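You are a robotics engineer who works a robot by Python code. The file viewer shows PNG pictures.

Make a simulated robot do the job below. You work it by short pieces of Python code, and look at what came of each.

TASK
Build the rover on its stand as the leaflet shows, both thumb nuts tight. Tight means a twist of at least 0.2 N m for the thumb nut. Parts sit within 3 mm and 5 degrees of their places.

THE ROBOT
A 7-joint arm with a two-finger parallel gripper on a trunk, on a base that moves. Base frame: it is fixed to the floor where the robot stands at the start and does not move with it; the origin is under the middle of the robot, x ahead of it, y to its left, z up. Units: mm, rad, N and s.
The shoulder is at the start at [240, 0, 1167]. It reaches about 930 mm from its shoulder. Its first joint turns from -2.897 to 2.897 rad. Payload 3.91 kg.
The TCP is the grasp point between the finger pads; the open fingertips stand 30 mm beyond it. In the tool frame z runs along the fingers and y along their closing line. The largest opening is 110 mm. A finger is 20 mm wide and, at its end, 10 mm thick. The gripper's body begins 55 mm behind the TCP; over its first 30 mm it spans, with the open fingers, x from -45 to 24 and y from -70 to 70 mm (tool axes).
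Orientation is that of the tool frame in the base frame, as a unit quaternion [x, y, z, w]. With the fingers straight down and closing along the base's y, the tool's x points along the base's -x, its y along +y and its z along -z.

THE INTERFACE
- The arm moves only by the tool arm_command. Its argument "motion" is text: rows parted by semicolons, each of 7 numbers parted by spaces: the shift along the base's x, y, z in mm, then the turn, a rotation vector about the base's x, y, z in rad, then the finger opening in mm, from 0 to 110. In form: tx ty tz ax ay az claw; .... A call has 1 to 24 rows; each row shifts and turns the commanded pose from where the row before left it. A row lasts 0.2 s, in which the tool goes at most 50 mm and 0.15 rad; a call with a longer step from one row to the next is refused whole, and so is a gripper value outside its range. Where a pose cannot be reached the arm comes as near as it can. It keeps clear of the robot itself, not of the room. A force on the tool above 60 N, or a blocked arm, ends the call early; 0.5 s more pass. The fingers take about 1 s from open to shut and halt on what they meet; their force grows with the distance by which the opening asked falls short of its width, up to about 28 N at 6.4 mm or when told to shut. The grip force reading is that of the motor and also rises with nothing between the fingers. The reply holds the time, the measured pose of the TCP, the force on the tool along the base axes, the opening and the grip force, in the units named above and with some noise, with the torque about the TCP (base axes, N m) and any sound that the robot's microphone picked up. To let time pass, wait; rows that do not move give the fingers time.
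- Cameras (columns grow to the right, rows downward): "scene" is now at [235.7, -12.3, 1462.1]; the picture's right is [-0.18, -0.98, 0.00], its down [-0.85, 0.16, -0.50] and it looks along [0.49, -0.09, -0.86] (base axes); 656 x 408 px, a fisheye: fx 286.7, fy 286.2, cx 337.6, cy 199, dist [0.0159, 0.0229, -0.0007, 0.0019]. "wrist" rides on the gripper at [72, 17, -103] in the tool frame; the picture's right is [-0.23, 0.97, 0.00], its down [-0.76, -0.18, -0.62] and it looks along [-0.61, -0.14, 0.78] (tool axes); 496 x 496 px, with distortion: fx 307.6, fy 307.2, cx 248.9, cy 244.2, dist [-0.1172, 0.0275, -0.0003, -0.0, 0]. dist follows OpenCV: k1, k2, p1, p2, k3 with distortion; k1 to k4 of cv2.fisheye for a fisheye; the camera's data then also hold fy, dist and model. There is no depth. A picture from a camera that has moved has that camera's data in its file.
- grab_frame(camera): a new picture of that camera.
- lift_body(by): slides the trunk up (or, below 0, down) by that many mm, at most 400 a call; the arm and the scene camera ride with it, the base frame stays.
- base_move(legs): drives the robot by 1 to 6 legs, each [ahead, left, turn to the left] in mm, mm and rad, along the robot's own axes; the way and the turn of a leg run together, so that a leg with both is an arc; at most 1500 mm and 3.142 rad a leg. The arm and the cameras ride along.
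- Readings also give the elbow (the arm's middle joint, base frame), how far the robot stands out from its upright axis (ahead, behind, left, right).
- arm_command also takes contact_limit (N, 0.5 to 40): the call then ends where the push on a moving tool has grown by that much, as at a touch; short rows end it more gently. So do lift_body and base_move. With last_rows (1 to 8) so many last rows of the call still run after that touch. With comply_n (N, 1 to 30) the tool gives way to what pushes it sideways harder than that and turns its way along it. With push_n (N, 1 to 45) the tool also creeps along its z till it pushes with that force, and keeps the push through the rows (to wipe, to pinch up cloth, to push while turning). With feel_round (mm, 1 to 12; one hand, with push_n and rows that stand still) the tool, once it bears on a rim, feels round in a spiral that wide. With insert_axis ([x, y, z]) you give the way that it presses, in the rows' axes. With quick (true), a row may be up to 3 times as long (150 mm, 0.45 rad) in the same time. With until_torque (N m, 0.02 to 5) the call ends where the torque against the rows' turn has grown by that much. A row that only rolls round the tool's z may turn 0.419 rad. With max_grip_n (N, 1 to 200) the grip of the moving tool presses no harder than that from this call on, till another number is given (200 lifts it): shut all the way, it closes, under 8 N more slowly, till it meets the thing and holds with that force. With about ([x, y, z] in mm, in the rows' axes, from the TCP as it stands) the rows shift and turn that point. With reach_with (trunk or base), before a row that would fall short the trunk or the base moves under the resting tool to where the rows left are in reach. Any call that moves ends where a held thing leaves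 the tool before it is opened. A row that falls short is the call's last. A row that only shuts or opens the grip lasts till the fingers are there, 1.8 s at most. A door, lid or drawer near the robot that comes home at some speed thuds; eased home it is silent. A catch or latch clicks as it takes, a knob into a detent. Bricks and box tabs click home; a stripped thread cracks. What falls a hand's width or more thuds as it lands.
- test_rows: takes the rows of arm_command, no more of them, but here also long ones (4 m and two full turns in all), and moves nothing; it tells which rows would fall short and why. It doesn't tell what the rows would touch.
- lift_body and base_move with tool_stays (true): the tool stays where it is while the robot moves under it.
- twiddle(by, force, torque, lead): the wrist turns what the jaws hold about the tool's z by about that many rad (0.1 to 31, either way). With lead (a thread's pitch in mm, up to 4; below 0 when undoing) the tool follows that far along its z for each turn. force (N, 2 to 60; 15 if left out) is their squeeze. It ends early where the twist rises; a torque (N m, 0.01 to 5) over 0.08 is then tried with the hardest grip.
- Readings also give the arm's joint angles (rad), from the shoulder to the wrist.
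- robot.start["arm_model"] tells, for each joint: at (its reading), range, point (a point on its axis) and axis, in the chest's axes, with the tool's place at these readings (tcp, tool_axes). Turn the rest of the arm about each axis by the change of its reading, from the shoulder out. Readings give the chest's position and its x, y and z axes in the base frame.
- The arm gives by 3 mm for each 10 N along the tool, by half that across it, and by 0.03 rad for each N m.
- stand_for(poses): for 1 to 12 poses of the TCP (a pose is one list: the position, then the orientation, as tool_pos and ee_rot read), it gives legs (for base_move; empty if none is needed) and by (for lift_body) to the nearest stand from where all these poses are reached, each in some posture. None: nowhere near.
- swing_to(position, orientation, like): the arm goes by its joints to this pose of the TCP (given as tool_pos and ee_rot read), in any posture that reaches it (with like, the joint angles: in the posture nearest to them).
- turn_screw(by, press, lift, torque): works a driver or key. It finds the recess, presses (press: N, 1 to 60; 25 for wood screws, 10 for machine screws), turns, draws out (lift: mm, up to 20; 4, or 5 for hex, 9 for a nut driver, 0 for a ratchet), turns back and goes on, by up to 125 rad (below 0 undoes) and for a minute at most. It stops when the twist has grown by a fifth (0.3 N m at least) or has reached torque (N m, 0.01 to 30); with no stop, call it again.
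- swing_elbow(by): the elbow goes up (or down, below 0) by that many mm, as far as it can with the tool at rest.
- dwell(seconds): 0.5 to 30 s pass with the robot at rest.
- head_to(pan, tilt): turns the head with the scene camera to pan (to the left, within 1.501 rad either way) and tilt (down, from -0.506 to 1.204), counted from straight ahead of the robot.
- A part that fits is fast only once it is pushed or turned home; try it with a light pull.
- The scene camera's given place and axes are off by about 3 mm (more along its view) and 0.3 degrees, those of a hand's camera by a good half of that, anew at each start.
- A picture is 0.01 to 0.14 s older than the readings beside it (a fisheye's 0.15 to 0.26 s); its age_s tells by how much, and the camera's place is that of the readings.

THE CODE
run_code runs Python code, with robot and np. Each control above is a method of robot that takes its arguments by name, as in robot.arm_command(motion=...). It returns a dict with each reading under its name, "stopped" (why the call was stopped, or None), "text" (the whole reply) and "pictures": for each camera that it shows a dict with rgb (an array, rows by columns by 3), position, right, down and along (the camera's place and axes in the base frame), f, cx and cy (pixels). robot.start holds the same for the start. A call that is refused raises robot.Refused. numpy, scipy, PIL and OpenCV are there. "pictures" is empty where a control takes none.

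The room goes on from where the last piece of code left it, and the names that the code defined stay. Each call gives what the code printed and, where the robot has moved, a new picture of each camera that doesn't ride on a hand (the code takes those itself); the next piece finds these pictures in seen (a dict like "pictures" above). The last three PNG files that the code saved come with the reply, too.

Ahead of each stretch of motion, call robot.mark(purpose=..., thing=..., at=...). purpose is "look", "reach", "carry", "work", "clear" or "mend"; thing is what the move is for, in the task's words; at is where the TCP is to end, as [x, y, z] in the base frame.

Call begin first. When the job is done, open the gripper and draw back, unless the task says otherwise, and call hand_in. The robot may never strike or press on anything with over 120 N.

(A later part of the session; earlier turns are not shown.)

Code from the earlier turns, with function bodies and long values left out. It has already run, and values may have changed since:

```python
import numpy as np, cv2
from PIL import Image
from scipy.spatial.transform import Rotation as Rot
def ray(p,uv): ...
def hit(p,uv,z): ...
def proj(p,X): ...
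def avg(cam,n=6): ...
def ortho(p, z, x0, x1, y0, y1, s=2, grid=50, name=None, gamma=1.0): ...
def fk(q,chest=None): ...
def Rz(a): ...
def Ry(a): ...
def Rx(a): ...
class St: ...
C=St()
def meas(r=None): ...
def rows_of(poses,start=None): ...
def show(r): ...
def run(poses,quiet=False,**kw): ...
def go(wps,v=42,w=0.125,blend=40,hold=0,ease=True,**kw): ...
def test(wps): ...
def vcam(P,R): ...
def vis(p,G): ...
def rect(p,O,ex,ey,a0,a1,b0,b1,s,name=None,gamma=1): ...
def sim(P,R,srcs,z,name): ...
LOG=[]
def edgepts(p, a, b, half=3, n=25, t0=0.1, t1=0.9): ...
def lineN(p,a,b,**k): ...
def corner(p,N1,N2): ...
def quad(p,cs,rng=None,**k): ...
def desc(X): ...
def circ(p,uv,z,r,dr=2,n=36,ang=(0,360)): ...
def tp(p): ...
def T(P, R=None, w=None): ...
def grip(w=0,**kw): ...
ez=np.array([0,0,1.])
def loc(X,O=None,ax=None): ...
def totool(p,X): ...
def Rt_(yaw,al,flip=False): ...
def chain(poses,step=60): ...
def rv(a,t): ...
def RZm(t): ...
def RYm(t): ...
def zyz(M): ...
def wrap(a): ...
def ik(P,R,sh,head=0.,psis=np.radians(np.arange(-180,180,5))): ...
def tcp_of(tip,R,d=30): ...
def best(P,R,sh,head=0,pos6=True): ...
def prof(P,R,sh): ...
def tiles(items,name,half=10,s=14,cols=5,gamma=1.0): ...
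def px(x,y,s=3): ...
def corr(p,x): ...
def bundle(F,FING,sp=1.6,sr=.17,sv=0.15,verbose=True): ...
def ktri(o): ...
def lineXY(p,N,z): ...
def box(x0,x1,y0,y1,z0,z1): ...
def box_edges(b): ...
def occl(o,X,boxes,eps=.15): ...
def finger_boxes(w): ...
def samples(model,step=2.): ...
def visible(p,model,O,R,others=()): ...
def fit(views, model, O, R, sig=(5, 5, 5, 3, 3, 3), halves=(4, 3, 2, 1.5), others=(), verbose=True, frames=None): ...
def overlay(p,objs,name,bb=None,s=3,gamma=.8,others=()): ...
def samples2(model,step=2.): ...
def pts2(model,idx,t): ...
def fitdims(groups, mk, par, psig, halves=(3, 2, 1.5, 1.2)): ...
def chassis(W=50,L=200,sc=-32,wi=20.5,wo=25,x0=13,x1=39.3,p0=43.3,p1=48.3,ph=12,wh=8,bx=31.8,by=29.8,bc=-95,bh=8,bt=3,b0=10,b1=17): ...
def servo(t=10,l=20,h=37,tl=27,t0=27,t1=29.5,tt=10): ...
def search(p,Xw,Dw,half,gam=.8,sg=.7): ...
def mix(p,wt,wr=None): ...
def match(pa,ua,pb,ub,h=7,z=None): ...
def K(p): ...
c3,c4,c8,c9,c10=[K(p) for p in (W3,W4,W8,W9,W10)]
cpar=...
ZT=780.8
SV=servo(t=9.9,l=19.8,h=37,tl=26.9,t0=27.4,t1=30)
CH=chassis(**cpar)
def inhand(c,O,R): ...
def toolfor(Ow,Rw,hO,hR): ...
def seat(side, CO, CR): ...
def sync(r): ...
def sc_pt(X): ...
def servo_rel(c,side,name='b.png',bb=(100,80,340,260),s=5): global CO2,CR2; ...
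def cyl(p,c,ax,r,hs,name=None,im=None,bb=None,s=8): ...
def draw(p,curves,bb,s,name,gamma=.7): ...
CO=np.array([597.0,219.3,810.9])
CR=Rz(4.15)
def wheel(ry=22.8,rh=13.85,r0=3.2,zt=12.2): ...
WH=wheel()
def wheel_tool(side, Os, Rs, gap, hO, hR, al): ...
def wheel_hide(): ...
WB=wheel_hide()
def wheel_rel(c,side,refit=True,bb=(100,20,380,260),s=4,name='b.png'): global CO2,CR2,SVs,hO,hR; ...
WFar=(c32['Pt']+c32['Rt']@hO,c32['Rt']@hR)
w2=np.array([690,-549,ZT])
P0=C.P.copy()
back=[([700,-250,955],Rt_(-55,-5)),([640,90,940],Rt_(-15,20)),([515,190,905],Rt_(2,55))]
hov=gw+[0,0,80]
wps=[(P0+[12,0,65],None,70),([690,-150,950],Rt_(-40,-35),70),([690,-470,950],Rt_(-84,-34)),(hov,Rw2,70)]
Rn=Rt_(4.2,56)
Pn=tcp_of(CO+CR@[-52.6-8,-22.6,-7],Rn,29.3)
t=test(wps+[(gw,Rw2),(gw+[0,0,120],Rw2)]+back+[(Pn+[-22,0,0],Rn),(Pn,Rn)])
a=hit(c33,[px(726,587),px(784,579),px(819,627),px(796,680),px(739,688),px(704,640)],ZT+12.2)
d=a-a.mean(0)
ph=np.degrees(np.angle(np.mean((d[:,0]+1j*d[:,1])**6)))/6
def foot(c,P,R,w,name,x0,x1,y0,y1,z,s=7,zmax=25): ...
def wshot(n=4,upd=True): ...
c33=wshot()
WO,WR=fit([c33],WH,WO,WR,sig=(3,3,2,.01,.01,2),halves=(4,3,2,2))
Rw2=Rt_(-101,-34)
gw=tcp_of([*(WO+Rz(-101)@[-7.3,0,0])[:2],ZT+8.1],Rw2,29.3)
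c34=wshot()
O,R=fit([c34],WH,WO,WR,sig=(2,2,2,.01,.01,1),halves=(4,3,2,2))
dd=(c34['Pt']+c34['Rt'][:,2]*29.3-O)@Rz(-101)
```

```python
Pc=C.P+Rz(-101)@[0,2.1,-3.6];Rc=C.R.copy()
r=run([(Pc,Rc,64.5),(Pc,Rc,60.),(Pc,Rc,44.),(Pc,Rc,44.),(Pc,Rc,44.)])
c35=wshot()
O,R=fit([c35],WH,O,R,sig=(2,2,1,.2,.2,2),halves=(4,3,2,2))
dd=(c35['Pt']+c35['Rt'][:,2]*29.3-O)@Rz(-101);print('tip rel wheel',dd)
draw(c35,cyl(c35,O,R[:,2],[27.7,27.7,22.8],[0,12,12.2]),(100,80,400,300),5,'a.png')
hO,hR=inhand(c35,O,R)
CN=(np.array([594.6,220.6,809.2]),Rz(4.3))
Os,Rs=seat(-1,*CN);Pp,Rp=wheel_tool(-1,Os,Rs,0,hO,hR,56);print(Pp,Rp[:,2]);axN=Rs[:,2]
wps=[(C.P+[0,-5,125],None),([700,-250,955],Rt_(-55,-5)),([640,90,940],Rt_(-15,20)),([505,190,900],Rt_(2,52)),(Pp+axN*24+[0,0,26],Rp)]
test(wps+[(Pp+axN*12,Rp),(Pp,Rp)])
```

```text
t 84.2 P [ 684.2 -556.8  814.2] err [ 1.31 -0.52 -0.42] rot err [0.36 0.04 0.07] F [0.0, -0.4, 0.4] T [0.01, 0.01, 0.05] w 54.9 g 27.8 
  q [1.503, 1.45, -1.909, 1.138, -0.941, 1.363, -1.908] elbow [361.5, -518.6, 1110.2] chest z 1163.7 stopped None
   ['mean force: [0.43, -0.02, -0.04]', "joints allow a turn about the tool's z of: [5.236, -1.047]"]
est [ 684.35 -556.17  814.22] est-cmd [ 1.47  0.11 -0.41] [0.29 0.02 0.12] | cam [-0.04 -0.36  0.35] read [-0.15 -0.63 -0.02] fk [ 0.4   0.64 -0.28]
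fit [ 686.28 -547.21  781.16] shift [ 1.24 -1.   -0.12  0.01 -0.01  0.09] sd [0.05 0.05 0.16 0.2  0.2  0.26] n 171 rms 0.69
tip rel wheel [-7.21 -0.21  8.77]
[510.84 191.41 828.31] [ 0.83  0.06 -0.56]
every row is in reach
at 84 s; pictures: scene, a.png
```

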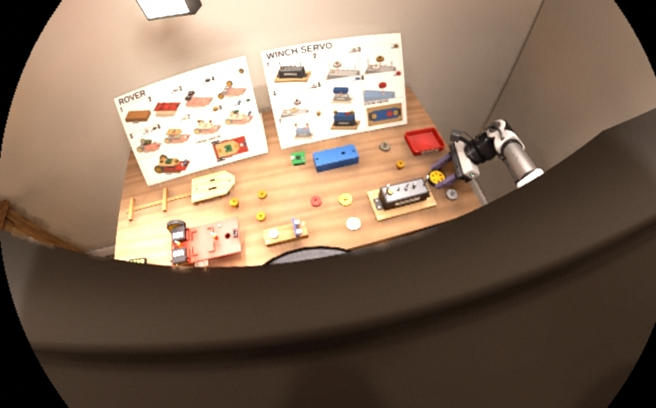

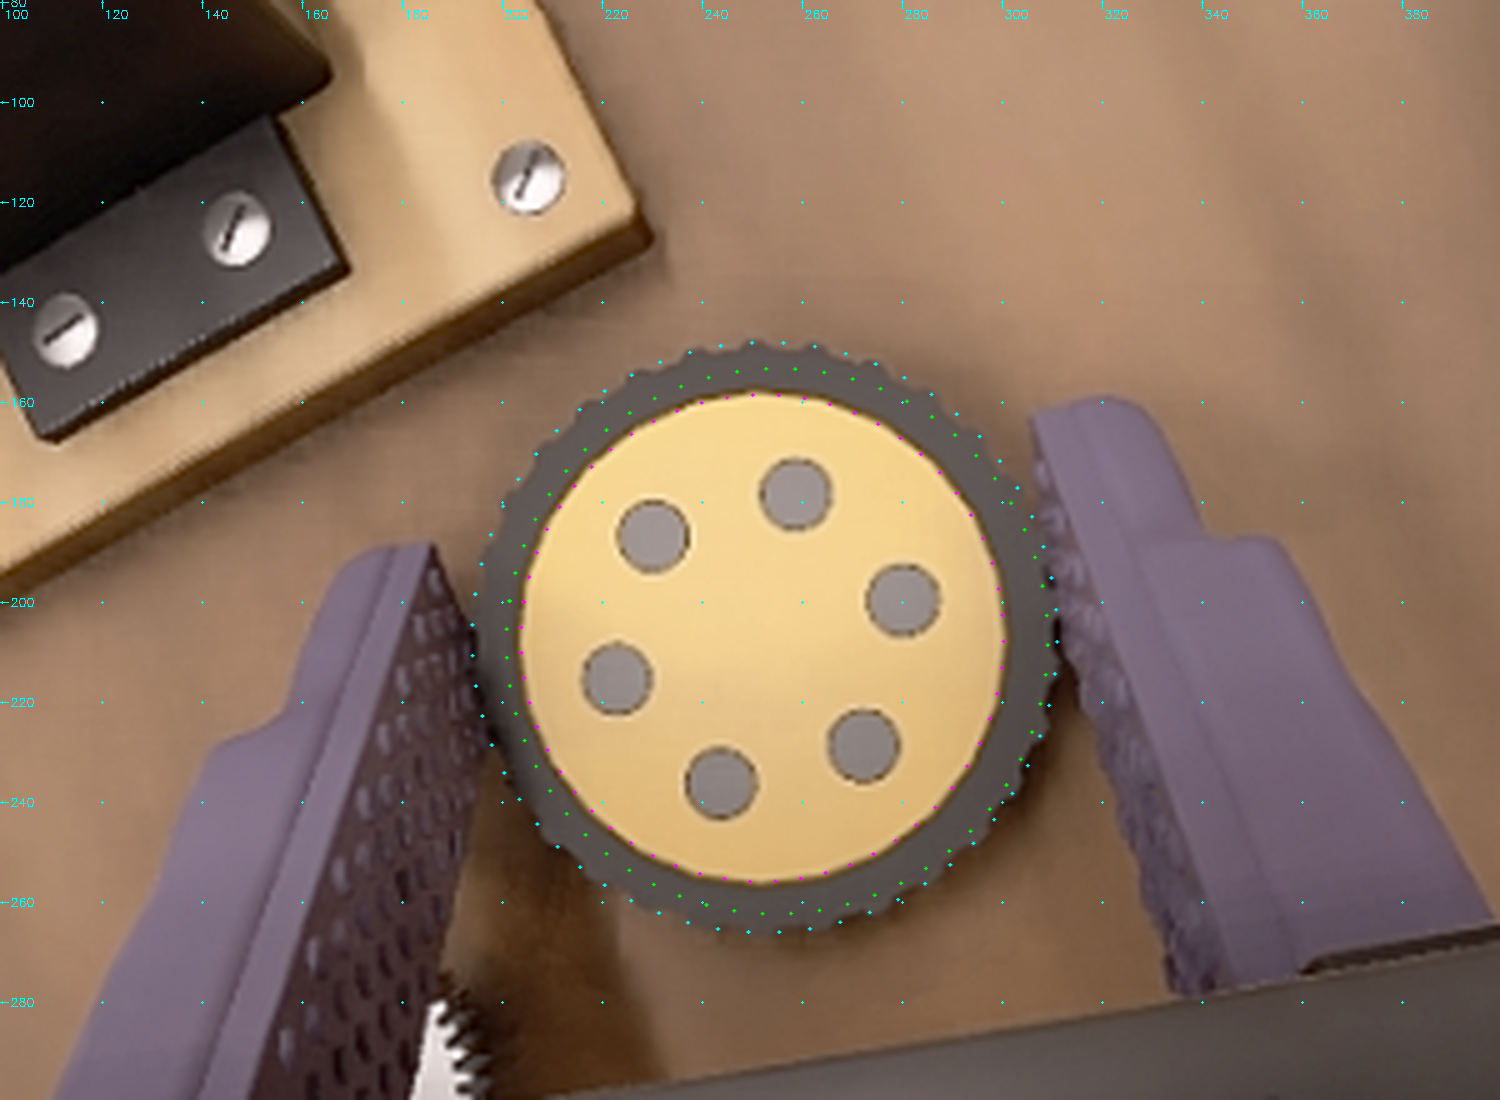

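```python
def vert(c,uvb,zb,uvt):
    b=hit(c,uvb,zb);zs=np.arange(zb,zb+120,.25);u=proj(c,np.c_[np.full(len(zs),b[0]),np.full(len(zs),b[1]),zs]);i=np.argmin(np.linalg.norm(u-uvt,axis=1));return np.r_[b[:2],zs[i]]
t_=vert(c33,px(632,385),790,px(578,328));s_=vert(c33,px(455,330),t_[2],px(338,243));print(t_,s_)
if s_[2]<890:
    wps[-1]=T(Pp+axN*22+[0,0,38],Rp)
    robot.mark(purpose='carry',thing='second wheel',at=Pp.tolist())
    r=go(wps,v=46,blend=40,hold=2)
    c36=wshot();CO2,CR2=CN;WHEELS=[(WB,*WFar)]
    d=wheel_rel(c36,-1,bb=(0,20,400,280))
    print('shaft',proj(c36,SVs[0]+SVs[1]@[0,10,48]))
```

```text
[ 667.04 -479.51  832.  ] [ 641.01 -472.4   875.75]
t 89.5 P [511.7 185.5 900.5] err [1.47 0.   0.28] rot err [0.18 0.23 0.26] F [-1.0, 0.7, -0.6] T [-0.01, 0.03, -0.02] w 54.9 g 28.1 
  q [-0.464, 1.808, -2.138, 2.238, -2.121, 1.789, -0.405] elbow [604.2, 18.6, 1234.4] chest z 1168.5 stopped None
   ["joints allow a turn about the tool's z of: [3.491, -2.793]"]
t 90.3 P [488.9 189.6 866.3] err [ 1.47 -0.05 -0.42] rot err [-0.08  0.18  0.03] F [-0.3, 0.4, -0.4] T [-0.02, 0.01, 0.0] w 54.9 g 28.4 
  q [-0.597, 1.723, -2.241, 2.194, -2.19, 1.868, -0.326] elbow [580.6, 59.8, 1202.3] chest z 1168.5 stopped None
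   ['mean force: [-0.08, 0.08, -0.19]', "joints allow a turn about the tool's z of: [3.316, -2.793]"]
est [489.01 188.14 866.23] est-cmd [ 1.57 -1.51 -0.49] [-0.07  0.23 -0.  ] | cam [ 0.12 -1.35 -0.8 ] read [-0.11  1.46  0.07] fk [ 0.28 -0.35  0.36]
fit [521.23 190.78 857.09] shift [-0.7   0.06  0.16  0.63 -0.45  0.04] sd [0.19 0.14 0.14 0.2  0.78 0.78] n 171 rms 0.46
fit [593.51 219.19 808.77] shift [-1.09 -1.41 -0.43  0.   -0.21  0.05] sd [0.23 0.05 0.09 0.03 0.05 0.07] n 485 rms 0.81
fit [584.12 185.81 818.47] shift [ 0.78  0.09 -0.21  0.1  -0.09  0.19] sd [0.39 0.24 0.15 0.19 0.19 0.46] n 63 rms 0.77
wheel rel boss [-22.15  -0.16  38.9 ] axis [-1.  0. -0.]
shaft [244.32 139.72]
at 90 s; pictures: scene, b.png
```

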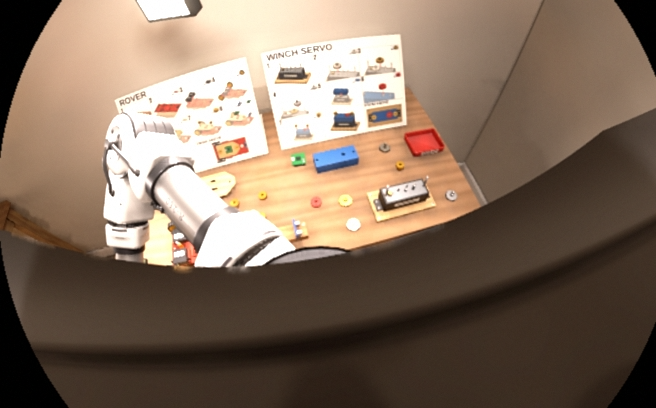

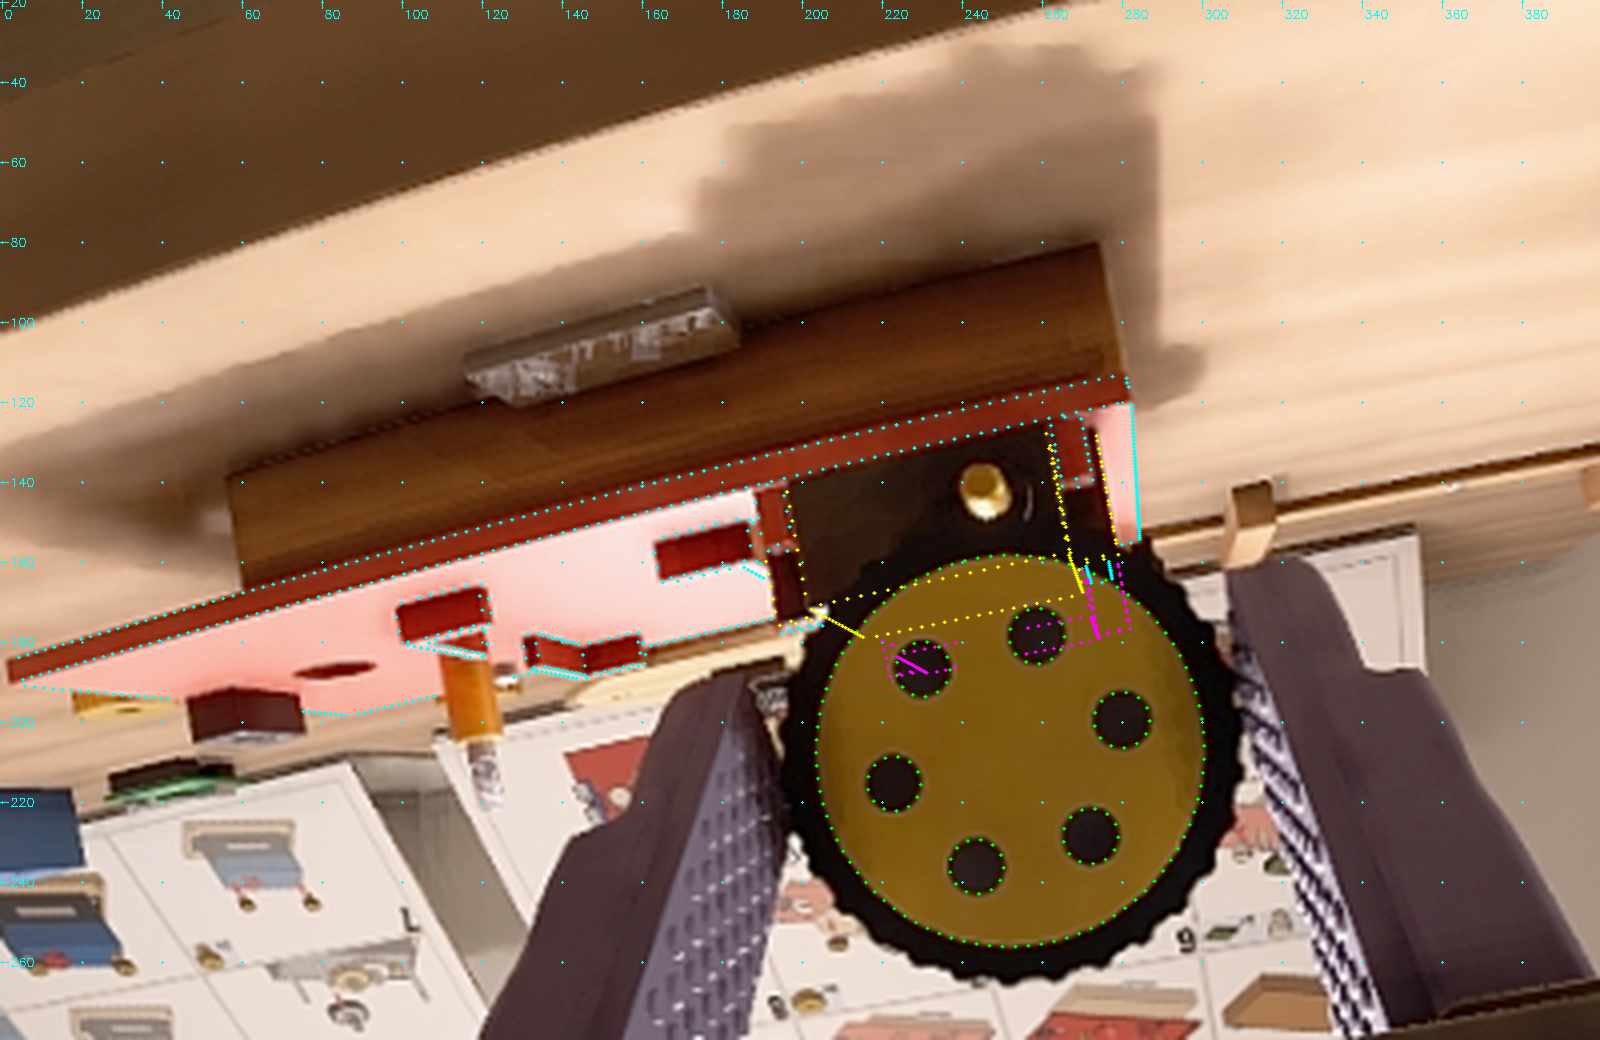

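```python
tipobs=np.array([245.3,140.9]);dv=ray(c36,tipobs)[0];ax=SVs[1][:,2];tipm=SVs[0]+SVs[1]@[0,10,48];X=c36['position']+dv*((tipm-c36['position'])@ax)/(dv@ax);SH=(X-CO2)@CR2;print((X-tipm)@CR2,SH)
def wheel_rel2(c,name='b.png',bb=(0,100,400,300)):
    global CO2,CR2,hO,hR
    Ow,Rw=c['Pt']+c['Rt']@hO,c['Rt']@hR
    Ow,Rw=fit([c],WH,Ow,Rw,sig=(1,1,1,.5,.5,1),halves=(3,2,2))
    oth=[(WB,Ow,Rw)]+WHEELS
    CO2,CR2=fit([c],CH,CO2,CR2,sig=(.7,2,2,.15,.15,.15),halves=(4,3,2,2),others=oth+[(SV,*seat(-1,CO2,CR2)),(SV,*seat(1,CO2,CR2))])
    d=(Ow-CO2)@CR2-SH;print('wheel rel shaft tip',d,'axis',Rw[:,2]@CR2)
    overlay(c,[(WH,Ow,Rw),(CH,CO2,CR2)],name,bb=bb,s=4,gamma=.7,others=oth[1:]+[(SV,*seat(-1,CO2,CR2)),(SV,*seat(1,CO2,CR2))]);return d
WB=dict(boxes=[box(-a,a,-b,b,0,12) for a,b in [(27.5,6),(26,11),(24,15),(22,18),(18,22),(15,24),(11,26),(6,27.5)]]);WHEELS=[(WB,*WFar)]
d=(c36['Pt']+c36['Rt']@hO-CO2)@CR2-SH;print(d)
r=go([(C.P+CR2@[-d[0]-7,-d[1],-d[2]+3],None),(C.P+CR2@[-d[0]-2.8,-d[1],-d[2]],None)],v=12,blend=4,hold=2)
c37=wshot();d=wheel_rel2(c37)
```

```text
[-0.    0.41  0.76] [-59.9  -22.32  10.43]
[-14.15  -0.54  38.16]
t 92.0 P [499.8 190.4 829. ] err [ 0.95 -0.65  0.4 ] rot err [-0.09  0.33  0.03] F [0.2, -0.1, -0.1] T [-0.01, 0.0, 0.0] w 54.9 g 28.4 
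  q [-0.613, 1.663, -2.318, 2.121, -2.258, 1.817, -0.318] elbow [579.3, 59.8, 1181.5] chest z 1168.5 stopped None
   ['mean force: [-0.21, 0.44, -0.5]', "joints allow a turn about the tool's z of: [3.491, -2.793]"]
est [499.88 190.06 827.88] est-cmd [ 1.04 -1.   -0.72] [-0.12  0.34  0.02] | cam [ 0.44  0.26 -0.4 ] read [-0.08  0.34  1.12] fk [-0.03 -0.56 -0.59]
fit [532.05 192.7  818.69] shift [-0.04 -0.    0.01  0.01 -0.04 -0.03] sd [0.18 0.12 0.08 0.19 0.43 0.65] n 171 rms 0.46
fit [592.89 219.83 808.84] shift [-0.62  0.64  0.07 -0.17  0.01 -0.09] sd [0.61 0.36 0.17 0.06 0.09 0.14] n 210 rms 0.85
wheel rel shaft tip [-2.75 -0.25 -0.44] axis [-1.  0. -0.]
at 92 s; pictures: scene, b.png
```

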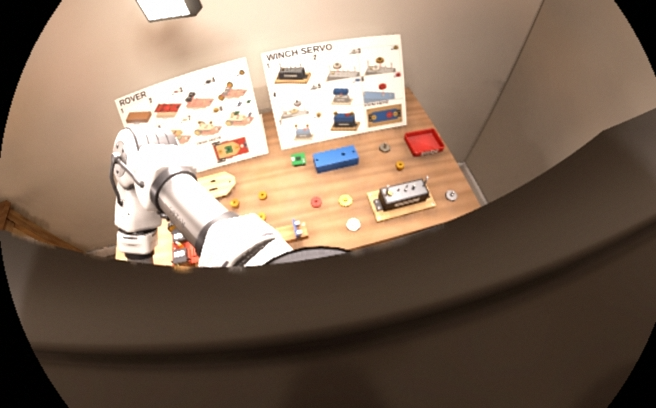

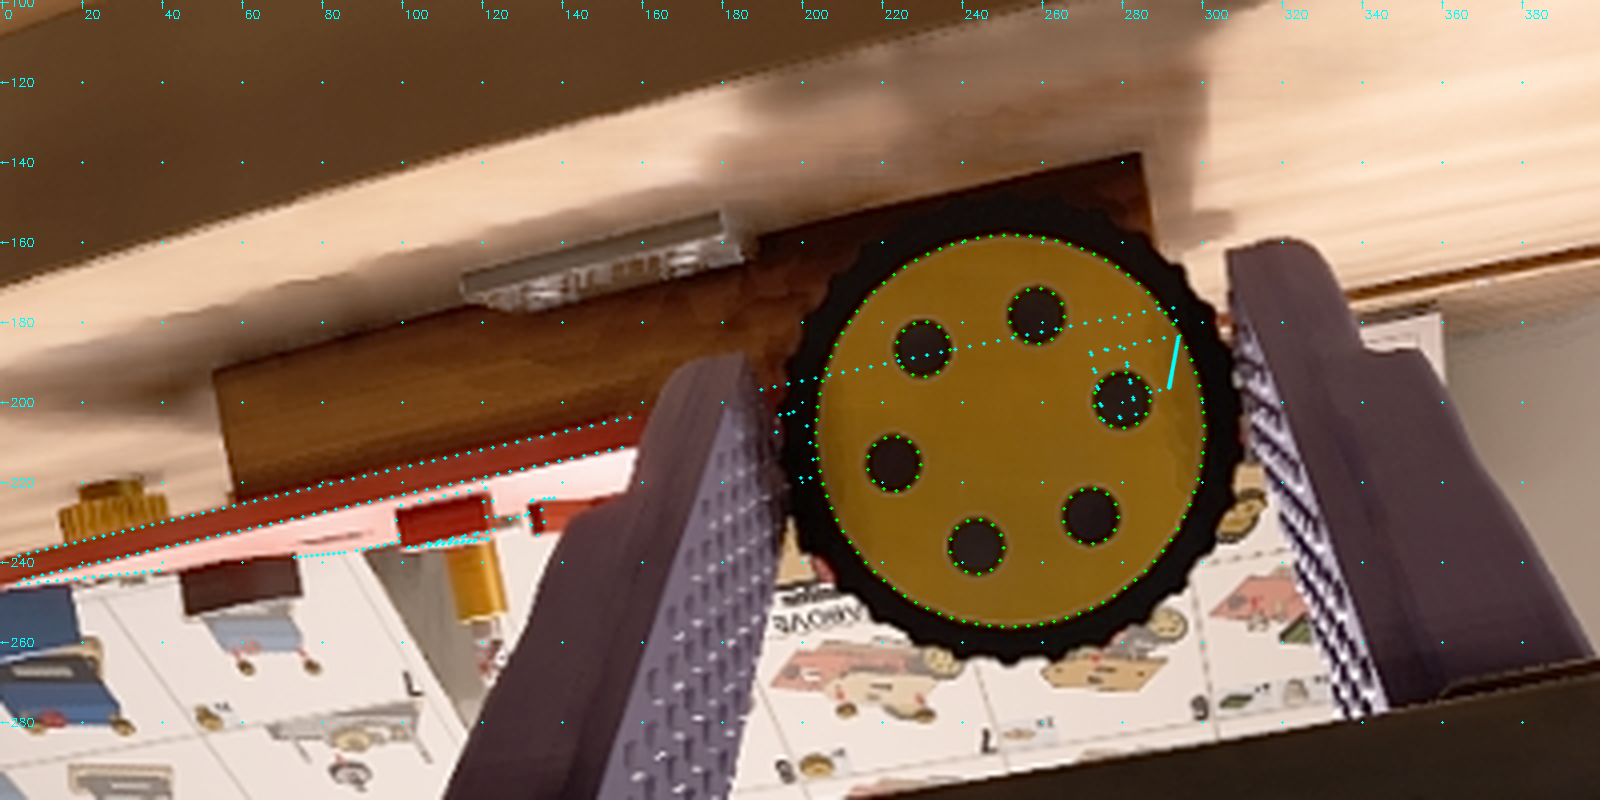

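```python
robot.mark(purpose='work',thing='second wheel',at=(c37['Pt']+CR2@[10.5,0,0]).tolist())
r=go([(C.P+CR2@[2,.25,.5],None)],v=2,ease=False,quiet=True)
r=run([(C.P.copy(),C.R.copy(),44.)]*3,push_n=18,feel_round=2.5,insert_axis=CR2[:,0].tolist())
c38=wshot(upd=False);d=wheel_rel2(c38)
```

```text
t 94.9 P [511.7 191.2 828.7] err [0. 0. 0.] rot err [0. 0. 0.] F [-1.4, -0.4, -0.2] T [0.0, 0.01, 0.0] w 54.9 g 28.0 
  q [-0.588, 1.682, -2.321, 2.117, -2.264, 1.782, -0.342] elbow [583.9, 51.9, 1184.7] chest z 1168.5 stopped stopped in row 3: it sank and bears again, or is held from two sides; the commanded pose is now the measured one
   ['mean force: [-5.54, -1.26, 0.31]', "joints allow a turn about the tool's z of: [3.491, -2.793]", 'the tool went since the first touch: [0.2, -0.5, 0.8]', 'heard: snap', 'stopped in row 3: it sank and bears again, or is held from two sides; the commanded pose is now the measured one']
est [512.09 190.82 828.71] est-cmd [ 0.39 -0.38  0.01] [-0.07  0.06  0.03] | cam [ 0.13 -0.78  0.07] read [-0.39  0.38 -0.01] fk [ 0.23  0.18 -0.04]
fit [543.99 193.42 819.17] shift [-0.21  0.04  0.04  0.08 -0.17  0.1 ] sd [0.18 0.11 0.08 0.19 0.43 0.64] n 171 rms 0.47
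fit [592.41 220.8  808.5 ] shift [-0.48  0.96 -0.34 -0.03 -0.09 -0.07] sd [0.61 0.38 0.17 0.06 0.08 0.14] n 211 rms 0.84
wheel rel shaft tip [ 9.66 -1.49  0.4 ] axis [-1.   -0.    0.01]
at 95 s; pictures: scene, b.png
```

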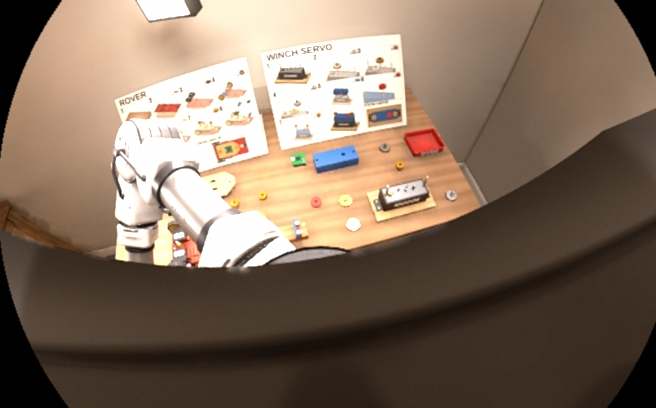

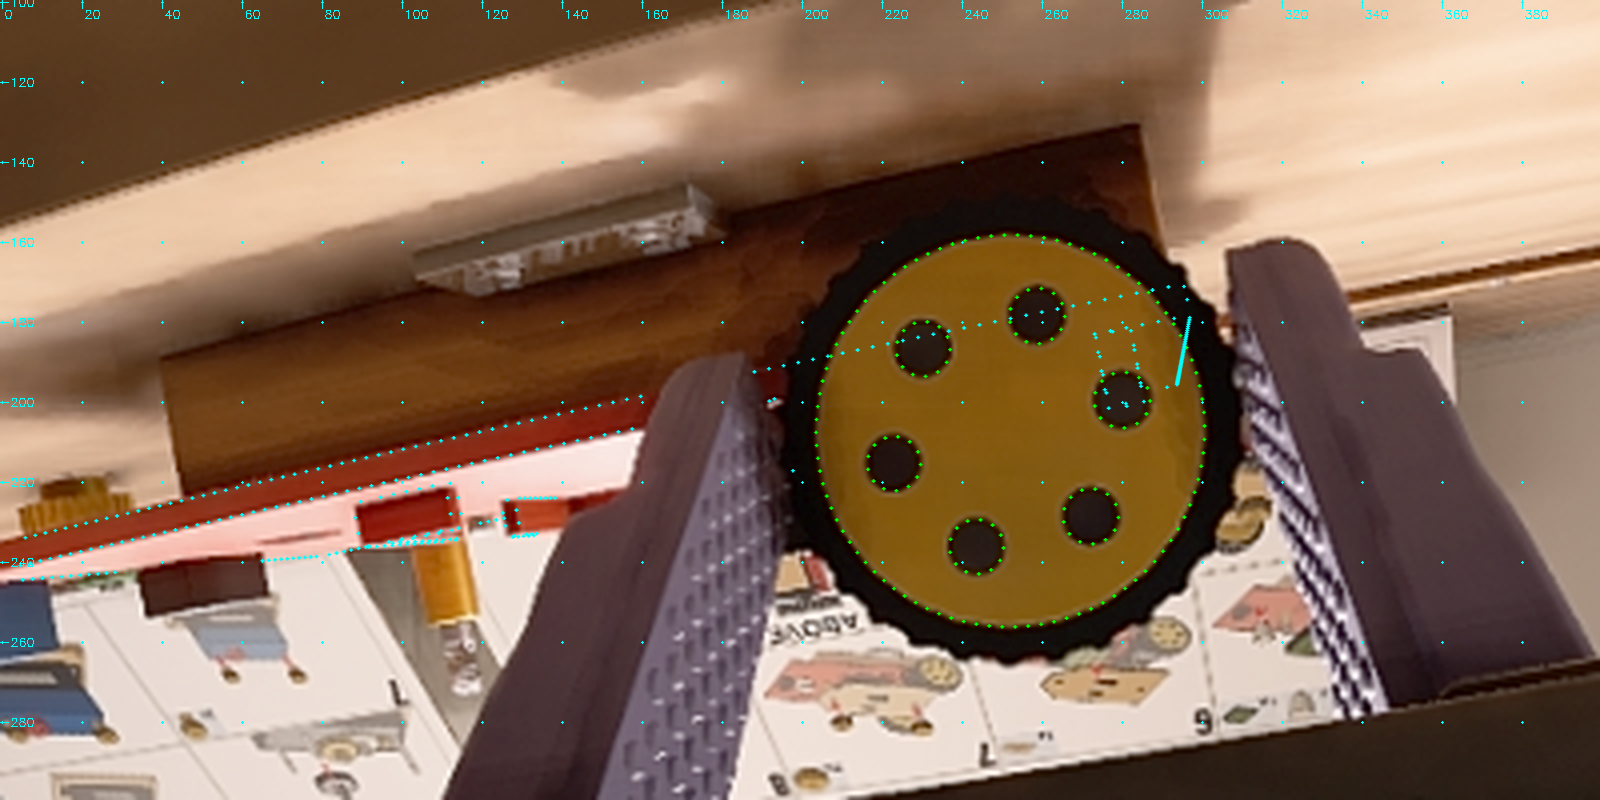

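```python
WNear=(c38['Pt']+c38['Rt']@hO,c38['Rt']@hR)
BO=np.array([558.3,348.5,ZT]);Rb=Rt_(-90,0);gb=tcp_of(BO+[0,0,3.5],Rb,29.3);hov=gb+[0,0,55]
P0=C.P.copy()
wps=[(P0+[-28,0,32],None,70),([510,290,895],Rt_(-35,25),76),(hov,Rb,78)]
t=test(wps+[(gb,Rb),(gb+[0,0,80],Rb),([603,125,890],Rt_(-86,0)),([603,125,842],Rt_(-86,0))])
if 'every row' in t['text']:
    robot.mark(purpose='clear',thing='second wheel',at=wps[0][0].tolist())
    r=run([(P0,C.R.copy(),68.),(P0,C.R.copy(),68.)])
    if r['width']>62:
        robot.mark(purpose='reach',thing='battery pack',at=gb.tolist())
        r=go(wps,w=.14,blend=25,hold=1)
        c39=wshot()
        def batt(a=31,b=29,h=12): return dict(boxes=[box(-a,a,-b,b,0,h)],hide=[box(-25,25,-b+1,b-1,h,h+4)])
        overlay(c39,[(batt(),BO,Rz(.2))],'a.png',bb=(0,0,496,330),s=3)
```

```text
every row is in reach
t 95.6 P [513.6 190.2 828.5] err [ 1.9 -1.  -0.2] rot err [0. 0. 0.] F [-0.9, -0.1, 0.2] T [0.04, 0.02, 0.02] w 67.6 g 0.1 
  q [-0.586, 1.684, -2.323, 2.117, -2.265, 1.78, -0.344] elbow [586.5, 53.8, 1185.2] chest z 1168.5 stopped None
   ['mean force: [-1.02, 0.19, 0.08]', "joints allow a turn about the tool's z of: [3.491, -2.793]"]
t 100.0 P [557.9 350.4 868.5] err [-0.4  1.9 -0.1] rot err [-0.24 -0.08  0.16] F [-0.1, 0.3, -0.1] T [0.0, 0.01, 0.02] w 76.9 g 0.1 
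  q [-0.379, 1.463, -1.681, 1.45, -1.669, 1.454, 0.265] elbow [618.9, -4.7, 1121.3] chest z 1163.5 stopped None
   ["joints allow a turn about the tool's z of: [2.793, -3.142]"]
est [558.57 349.99 868.49] est-cmd [ 0.27  1.49 -0.11] [-0.21 -0.18  0.22] | cam [ 1.28  0.49 -0.71] read [-0.67  0.41  0.01] fk [-0.33 -0.28  0.42]
at 100 s; pictures: scene, a.png
```

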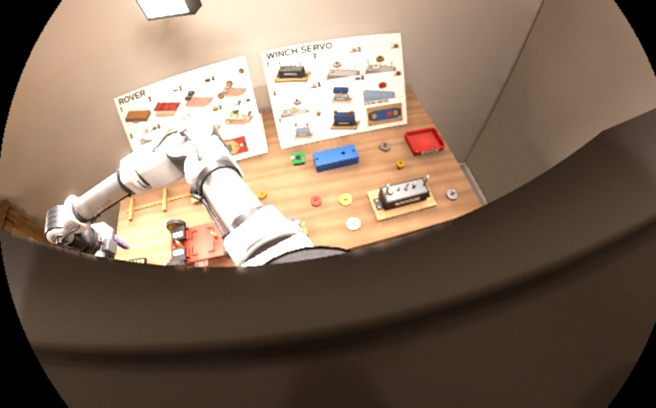

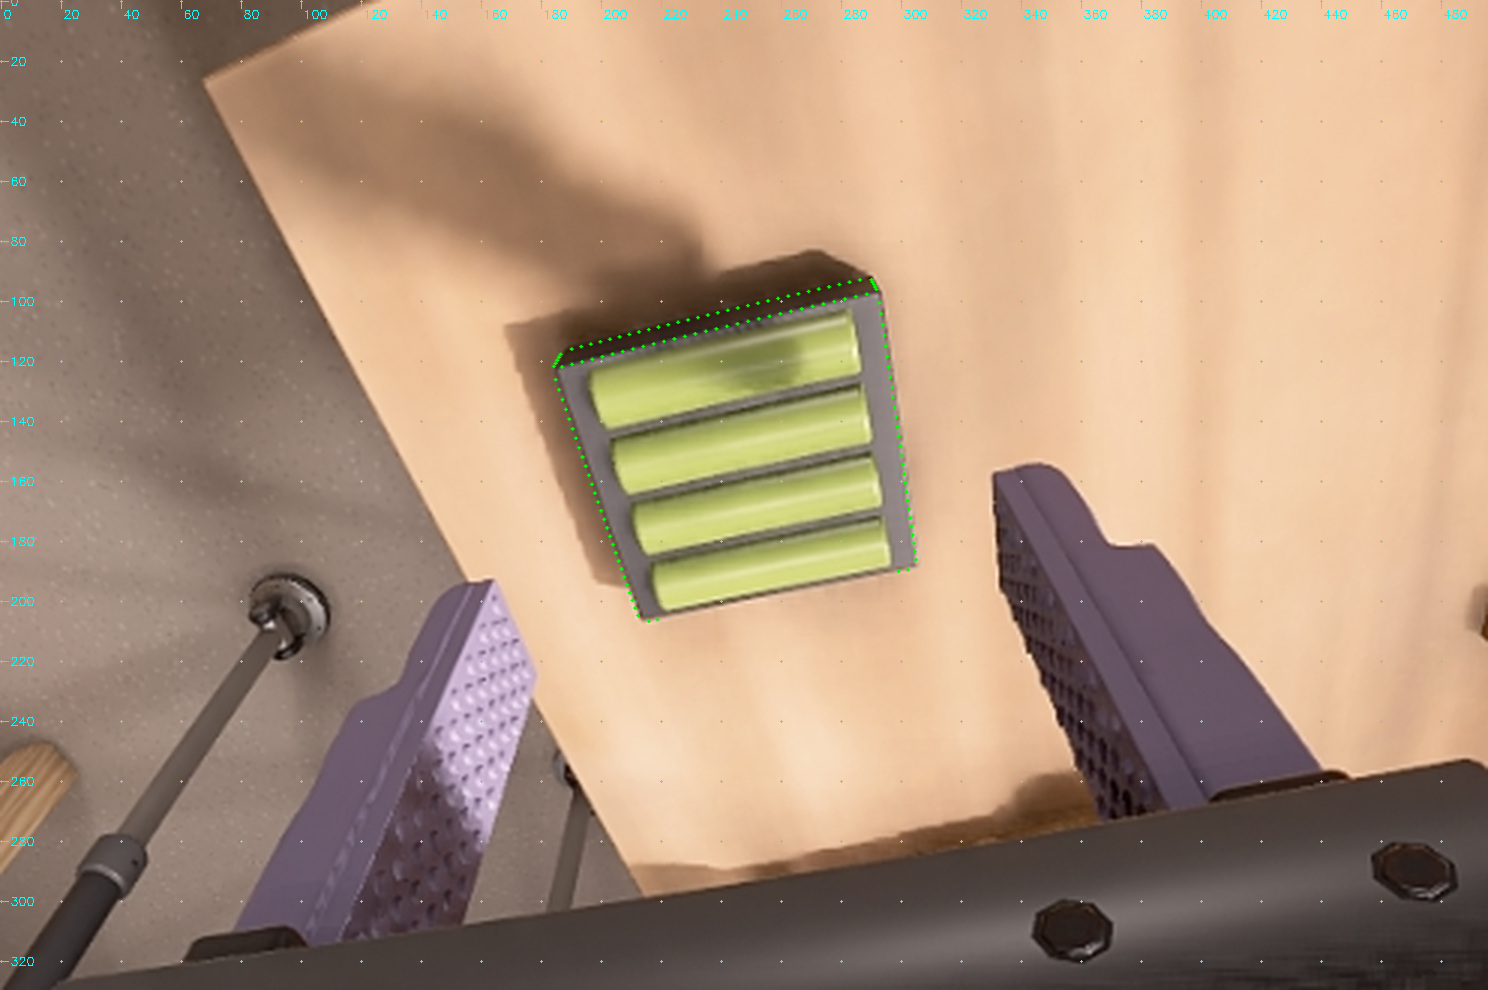

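```python
bpar,bp_=fitdims([([c39],BO,Rz(.2),(2,2,.3,.01,.01,2)),([c9],BO,Rz(.2),(2,2,.3,.01,.01,2))],batt,dict(a=31,b=29,h=12),1.,halves=(3,2,2))
BT=batt(**bpar);BO,BR=bp_[0];by=np.degrees(Rot.from_matrix(BR).as_rotvec()[2]);Rb=Rt_(by-90,0);gb=tcp_of(BO+[0,0,3.8],Rb,29.3)
r=go([T(gb,Rb,73)],v=22,hold=1)
c40=wshot();O,R=fit([c40],BT,BO,BR,sig=(2,2,1,.01,.01,1),halves=(4,3,2,2))
dd=(c40['Pt']+c40['Rt'][:,2]*29.3-O)@R;print('tip rel pack',dd)
Pc=C.P+R@([0,0,3.5]-dd);Rc=C.R.copy()
if np.linalg.norm(dd-[0,0,3.5])<4.5:
    r=run([(Pc,Rc,68.),(Pc,Rc,52.),(Pc,Rc,52.),(Pc,Rc,52.)])
    c41=wshot();O,R=fit([c41],BT,O,R,sig=(2,2,.7,.1,.1,1),halves=(4,3,2,2));hO,hR=inhand(c41,O,R);print(hO)
    overlay(c41,[(BT,O,R)],'a.png')
```

```text
{'a': 30.97, 'b': 28.97, 'h': 12.47} rms 0.55
[558.92 348.59 780.29] [ 0.    0.   -0.35]
[559.01 348.07 781.21] [0.   0.   0.04]
t 101.9 P [559.3 346.6 812.1] err [ 0.65 -0.51 -1.4 ] rot err [-0.14 -0.42  0.09] F [-0.3, 0.1, 0.0] T [0.0, 0.0, 0.01] w 73.8 g 0.0 
  q [-0.386, 1.391, -1.742, 1.412, -1.728, 1.377, 0.265] elbow [615.4, -3.8, 1089.7] chest z 1163.5 stopped None
   ["joints allow a turn about the tool's z of: [2.793, -3.142]"]
est [558.96 346.9  812.82] est-cmd [ 0.31 -0.2  -0.68] [-0.19 -0.35  0.1 ] | cam [ 0.99  0.47 -0.09] read [ 0.34 -0.3  -0.72] fk [-0.78 -0.14  0.38]
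fit [558.23 348.19 780.06] shift [-0.68 -0.4  -0.22  0.    0.    0.13] sd [0.04 0.06 0.15 0.01 0.01 0.1 ] n 126 rms 0.69
tip rel pack [ 0.82 -1.27  3.45]
t 103.2 P [559.3 349.2 813.5] err [ 1.47  0.82 -0.04] rot err [-0.05  0.15  0.17] F [-0.3, 0.0, 0.5] T [0.01, 0.01, -0.01] w 61.5 g 26.6 
  q [-0.387, 1.389, -1.738, 1.403, -1.721, 1.375, 0.258] elbow [612.0, -0.5, 1094.2] chest z 1163.5 stopped None
   ['mean force: [0.0, 0.47, -0.01]', "joints allow a turn about the tool's z of: [2.793, -3.142]"]
est [559.52 348.28 813.43] est-cmd [ 1.69 -0.1  -0.11] [-0.09  0.12  0.07] | cam [ 1.53 -0.68 -0.03] read [-0.22  0.92  0.07] fk [-0.5  -0.17 -0.04]
fit [559.51 348.11 780.7 ] shift [ 1.28 -0.08  0.64  0.1   0.03  0.08] sd [0.05 0.07 0.15 0.09 0.1  0.1 ] n 126 rms 0.70
[-0.25  0.16 32.73]
at 103 s; pictures: scene, a.png
```

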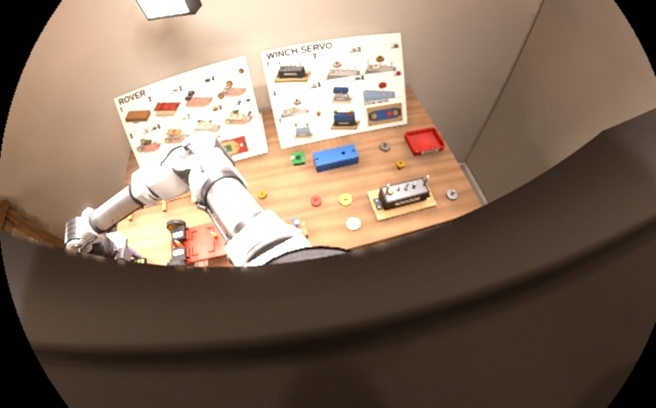

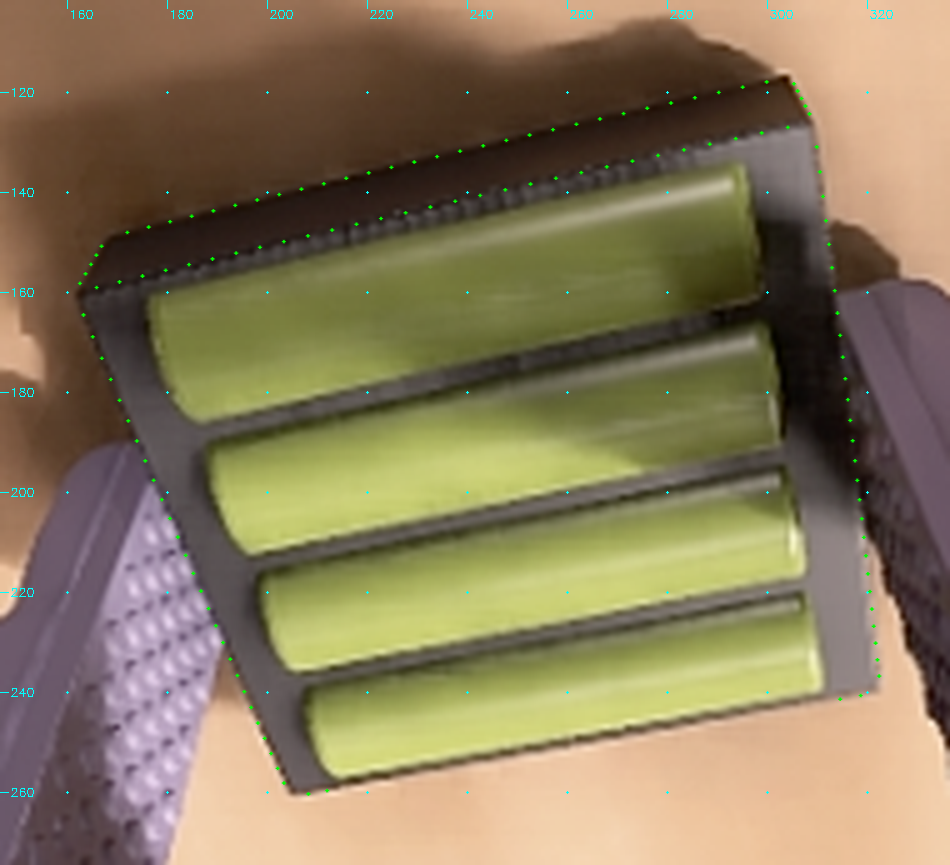

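```python
CO=np.array([596.3,219.8,810.3]);CR=Rz(4.3)
Pp,Rp=toolfor(CO+CR@[0,cpar['bc'],0],CR,hO,hR);print(Pp)
robot.mark(purpose='carry',thing='battery pack',at=Pp.tolist())
r=go([(C.P+[0,0,92],None),T(Pp+[0,4,68],Rp),T(Pp+[0,0,13],Rp)],v=36,blend=22,hold=2)
c42=wshot();CO2,CR2=CO,CR
def whl(CO,CR): return [(WB,CO+CR@[s*52.3,-22.4,10.5],CR@np.array([[0,0,-s],[0,1,0],[s,0,0]]).T) for s in (-1,1)]
def svs(CO,CR): return [(SV,*seat(s,CO,CR)) for s in (-1,1)]
def part_rel(c,M,loc_,name='b.png',bb=(0,0,420,310),s=3,extra=(),refit=True,hs=(.7,.7,.3,.2,.2,.5),CHM=None):
    global CO2,CR2,hO,hR
    CHM=CHM or CH
    Ow,Rw=c['Pt']+c['Rt']@hO,c['Rt']@hR
    if refit: Ow,Rw=fit([c],M,Ow,Rw,sig=hs,halves=(3,2,2));hO,hR=inhand(c,Ow,Rw)
    oth=[(M,Ow,Rw)]+whl(CO2,CR2)+svs(CO2,CR2)+list(extra)
    CO2,CR2=fit([c],CHM,CO2,CR2,sig=(2,2,1,.2,.2,.3),halves=(4,3,2,2),others=oth)
    d=(Ow-CO2)@CR2-loc_;print('part rel seat',d,np.degrees(Rot.from_matrix(Rw@CR2.T).as_rotvec()))
    overlay(c,[(M,Ow,Rw),(CHM,CO2,CR2)]+svs(CO2,CR2),name,bb=bb,s=s,gamma=.7,others=whl(CO2,CR2)+list(extra));return d
d=part_rel(c42,BT,[0,cpar['bc'],0])
```

```text
[603.49 124.02 843.03]
t 106.1 P [603.5 122.1 857.4] err [ 1.69 -2.02  1.26] rot err [ 0.07 -0.31 -0.06] F [-0.5, -0.6, -0.4] T [0.01, -0.01, -0.01] w 61.5 g 26.6 
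  q [0.271, 1.473, -1.805, 2.056, -1.772, 1.41, 0.176] elbow [654.2, -229.8, 1126.1] chest z 1170.4 stopped None
   ['mean force: [0.32, -0.13, -1.68]', "joints allow a turn about the tool's z of: [2.967, -3.142]"]
est [603.12 122.82 857.55] est-cmd [ 1.31 -1.3   1.41] [ 0.05 -0.26 -0.09] | cam [-0.61  0.23 -0.27] read [ 0.38 -0.72 -0.15] fk [0.39 0.06 0.53]
fit [603.4  122.91 825.08] shift [ 0.04  0.24  0.26  0.25 -0.04 -0.04] sd [0.05 0.07 0.13 0.14 0.17 0.09] n 126 rms 0.60
fit [596.79 220.08 810.62] shift [ 0.49  0.28  0.32  0.14  0.3  -0.04] sd [0.09 0.05 0.24 0.14 0.14 0.06] n 188 rms 0.69
part rel seat [-0.71 -1.07 14.73] [ 0.25 -0.73 -0.18]
at 106 s; pictures: scene, b.png
```

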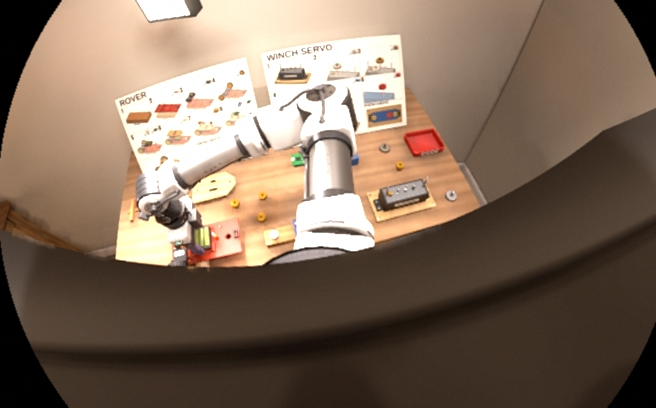

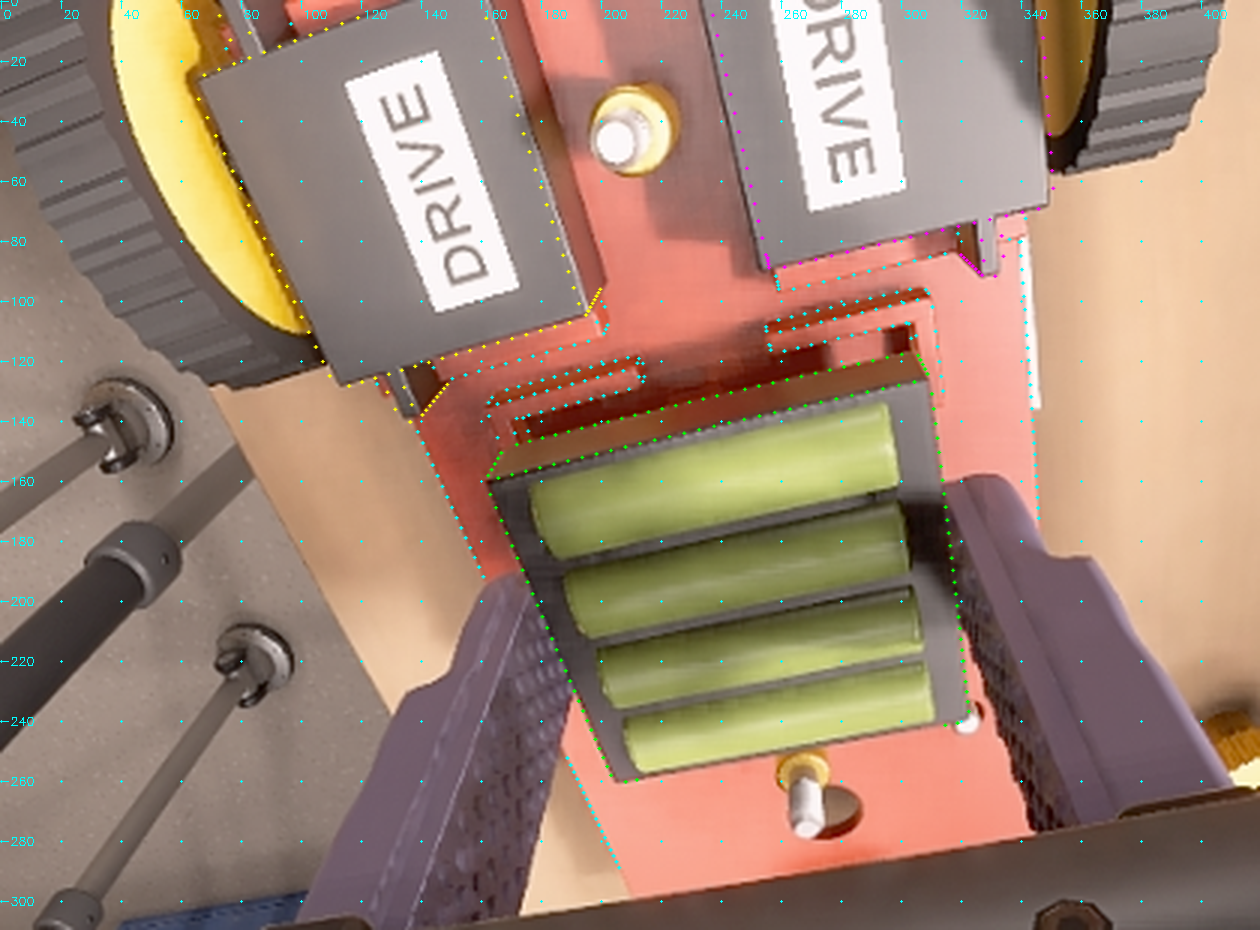

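```python
r=go([(C.P+CR2@[.6,1.05,-5.5],Ry(.3)@Rz(.15)@C.R)],v=4,ease=False,hold=2)
c43=wshot();d=part_rel(c43,BT,[0,cpar['bc'],0],refit=False)
if max(abs(d[0]),abs(d[1]))<.9:
    r=go([(C.P+CR2@[-d[0]*.8,-d[1]*.8,-.7],None),(C.P+CR2@[-d[0]*.8,-d[1]*.8,-d[2]-3],None)],v=2,blend=0,ease=False,contact_limit=6)
    c44=wshot(upd=False);d=part_rel(c44,BT,[0,cpar['bc'],0])
```

```text
t 107.7 P [604.2 124.7 852.4] err [ 1.9  -0.53  1.76] rot err [ 0.14 -0.2   0.28] F [0.8, -0.1, -0.9] T [-0.01, 0.01, -0.01] w 61.5 g 27.1 
  q [0.267, 1.464, -1.812, 2.042, -1.772, 1.403, 0.159] elbow [654.0, -228.4, 1122.9] chest z 1170.3 stopped None
   ['mean force: [-0.17, -0.15, -1.16]', "joints allow a turn about the tool's z of: [2.967, -3.142]"]
est [604.03 124.12 852.37] est-cmd [ 1.74 -1.11  1.73] [ 0.1  -0.1   0.21] | cam [ 0.23 -1.35  0.15] read [0.17 0.58 0.03] fk [0.08 0.27 0.21]
fit [597.09 220.09 810.55] shift [ 0.29  0.01 -0.07  0.03  0.14  0.02] sd [0.1  0.06 0.25 0.14 0.14 0.06] n 179 rms 0.70
part rel seat [-0.28  0.21  9.7 ] [ 0.27 -0.41  0.27]
t 109.8 P [602.7 125.7 843.1] err [0. 0. 0.] rot err [0. 0. 0.] F [-0.2, -3.3, -1.6] T [-0.07, 0.02, -0.03] w 61.5 g 26.5 
  q [0.262, 1.454, -1.831, 2.033, -1.789, 1.391, 0.162] elbow [655.8, -225.7, 1120.0] chest z 1170.3 stopped stopped in row 7: the force on the tool changed by as much as was asked; the commanded pose now lies on the row's line, as far along as the tool got
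   ["joints allow a turn about the tool's z of: [3.142, -3.142]", "stopped in row 7: the force on the tool changed by as much as was asked; the commanded pose now lies on the row's line, as far along as the tool got"]
est [603.31 124.97 843.2 ] est-cmd [ 0.61 -0.73  0.1 ] [-0.04 -0.02  0.03] | cam [ 0.47 -0.57  0.28] read [-0.61  0.73 -0.1 ] fk [ 0.2  -0.24 -0.1 ]
fit [603.36 124.8  810.62] shift [ 0.01 -0.24 -0.1  -0.03  0.08  0.18] sd [0.05 0.09 0.14 0.16 0.18 0.11] n 126 rms 0.89
fit [596.88 221.23 811.12] shift [-0.21  1.14  0.57  0.2   0.15 -0.02] sd [0.09 0.04 0.2  0.13 0.13 0.05] n 194 rms 0.75
part rel seat [-0.7  -0.37  0.19] [-0.05 -0.52  0.4 ]
at 110 s; pictures: scene, b.png
```

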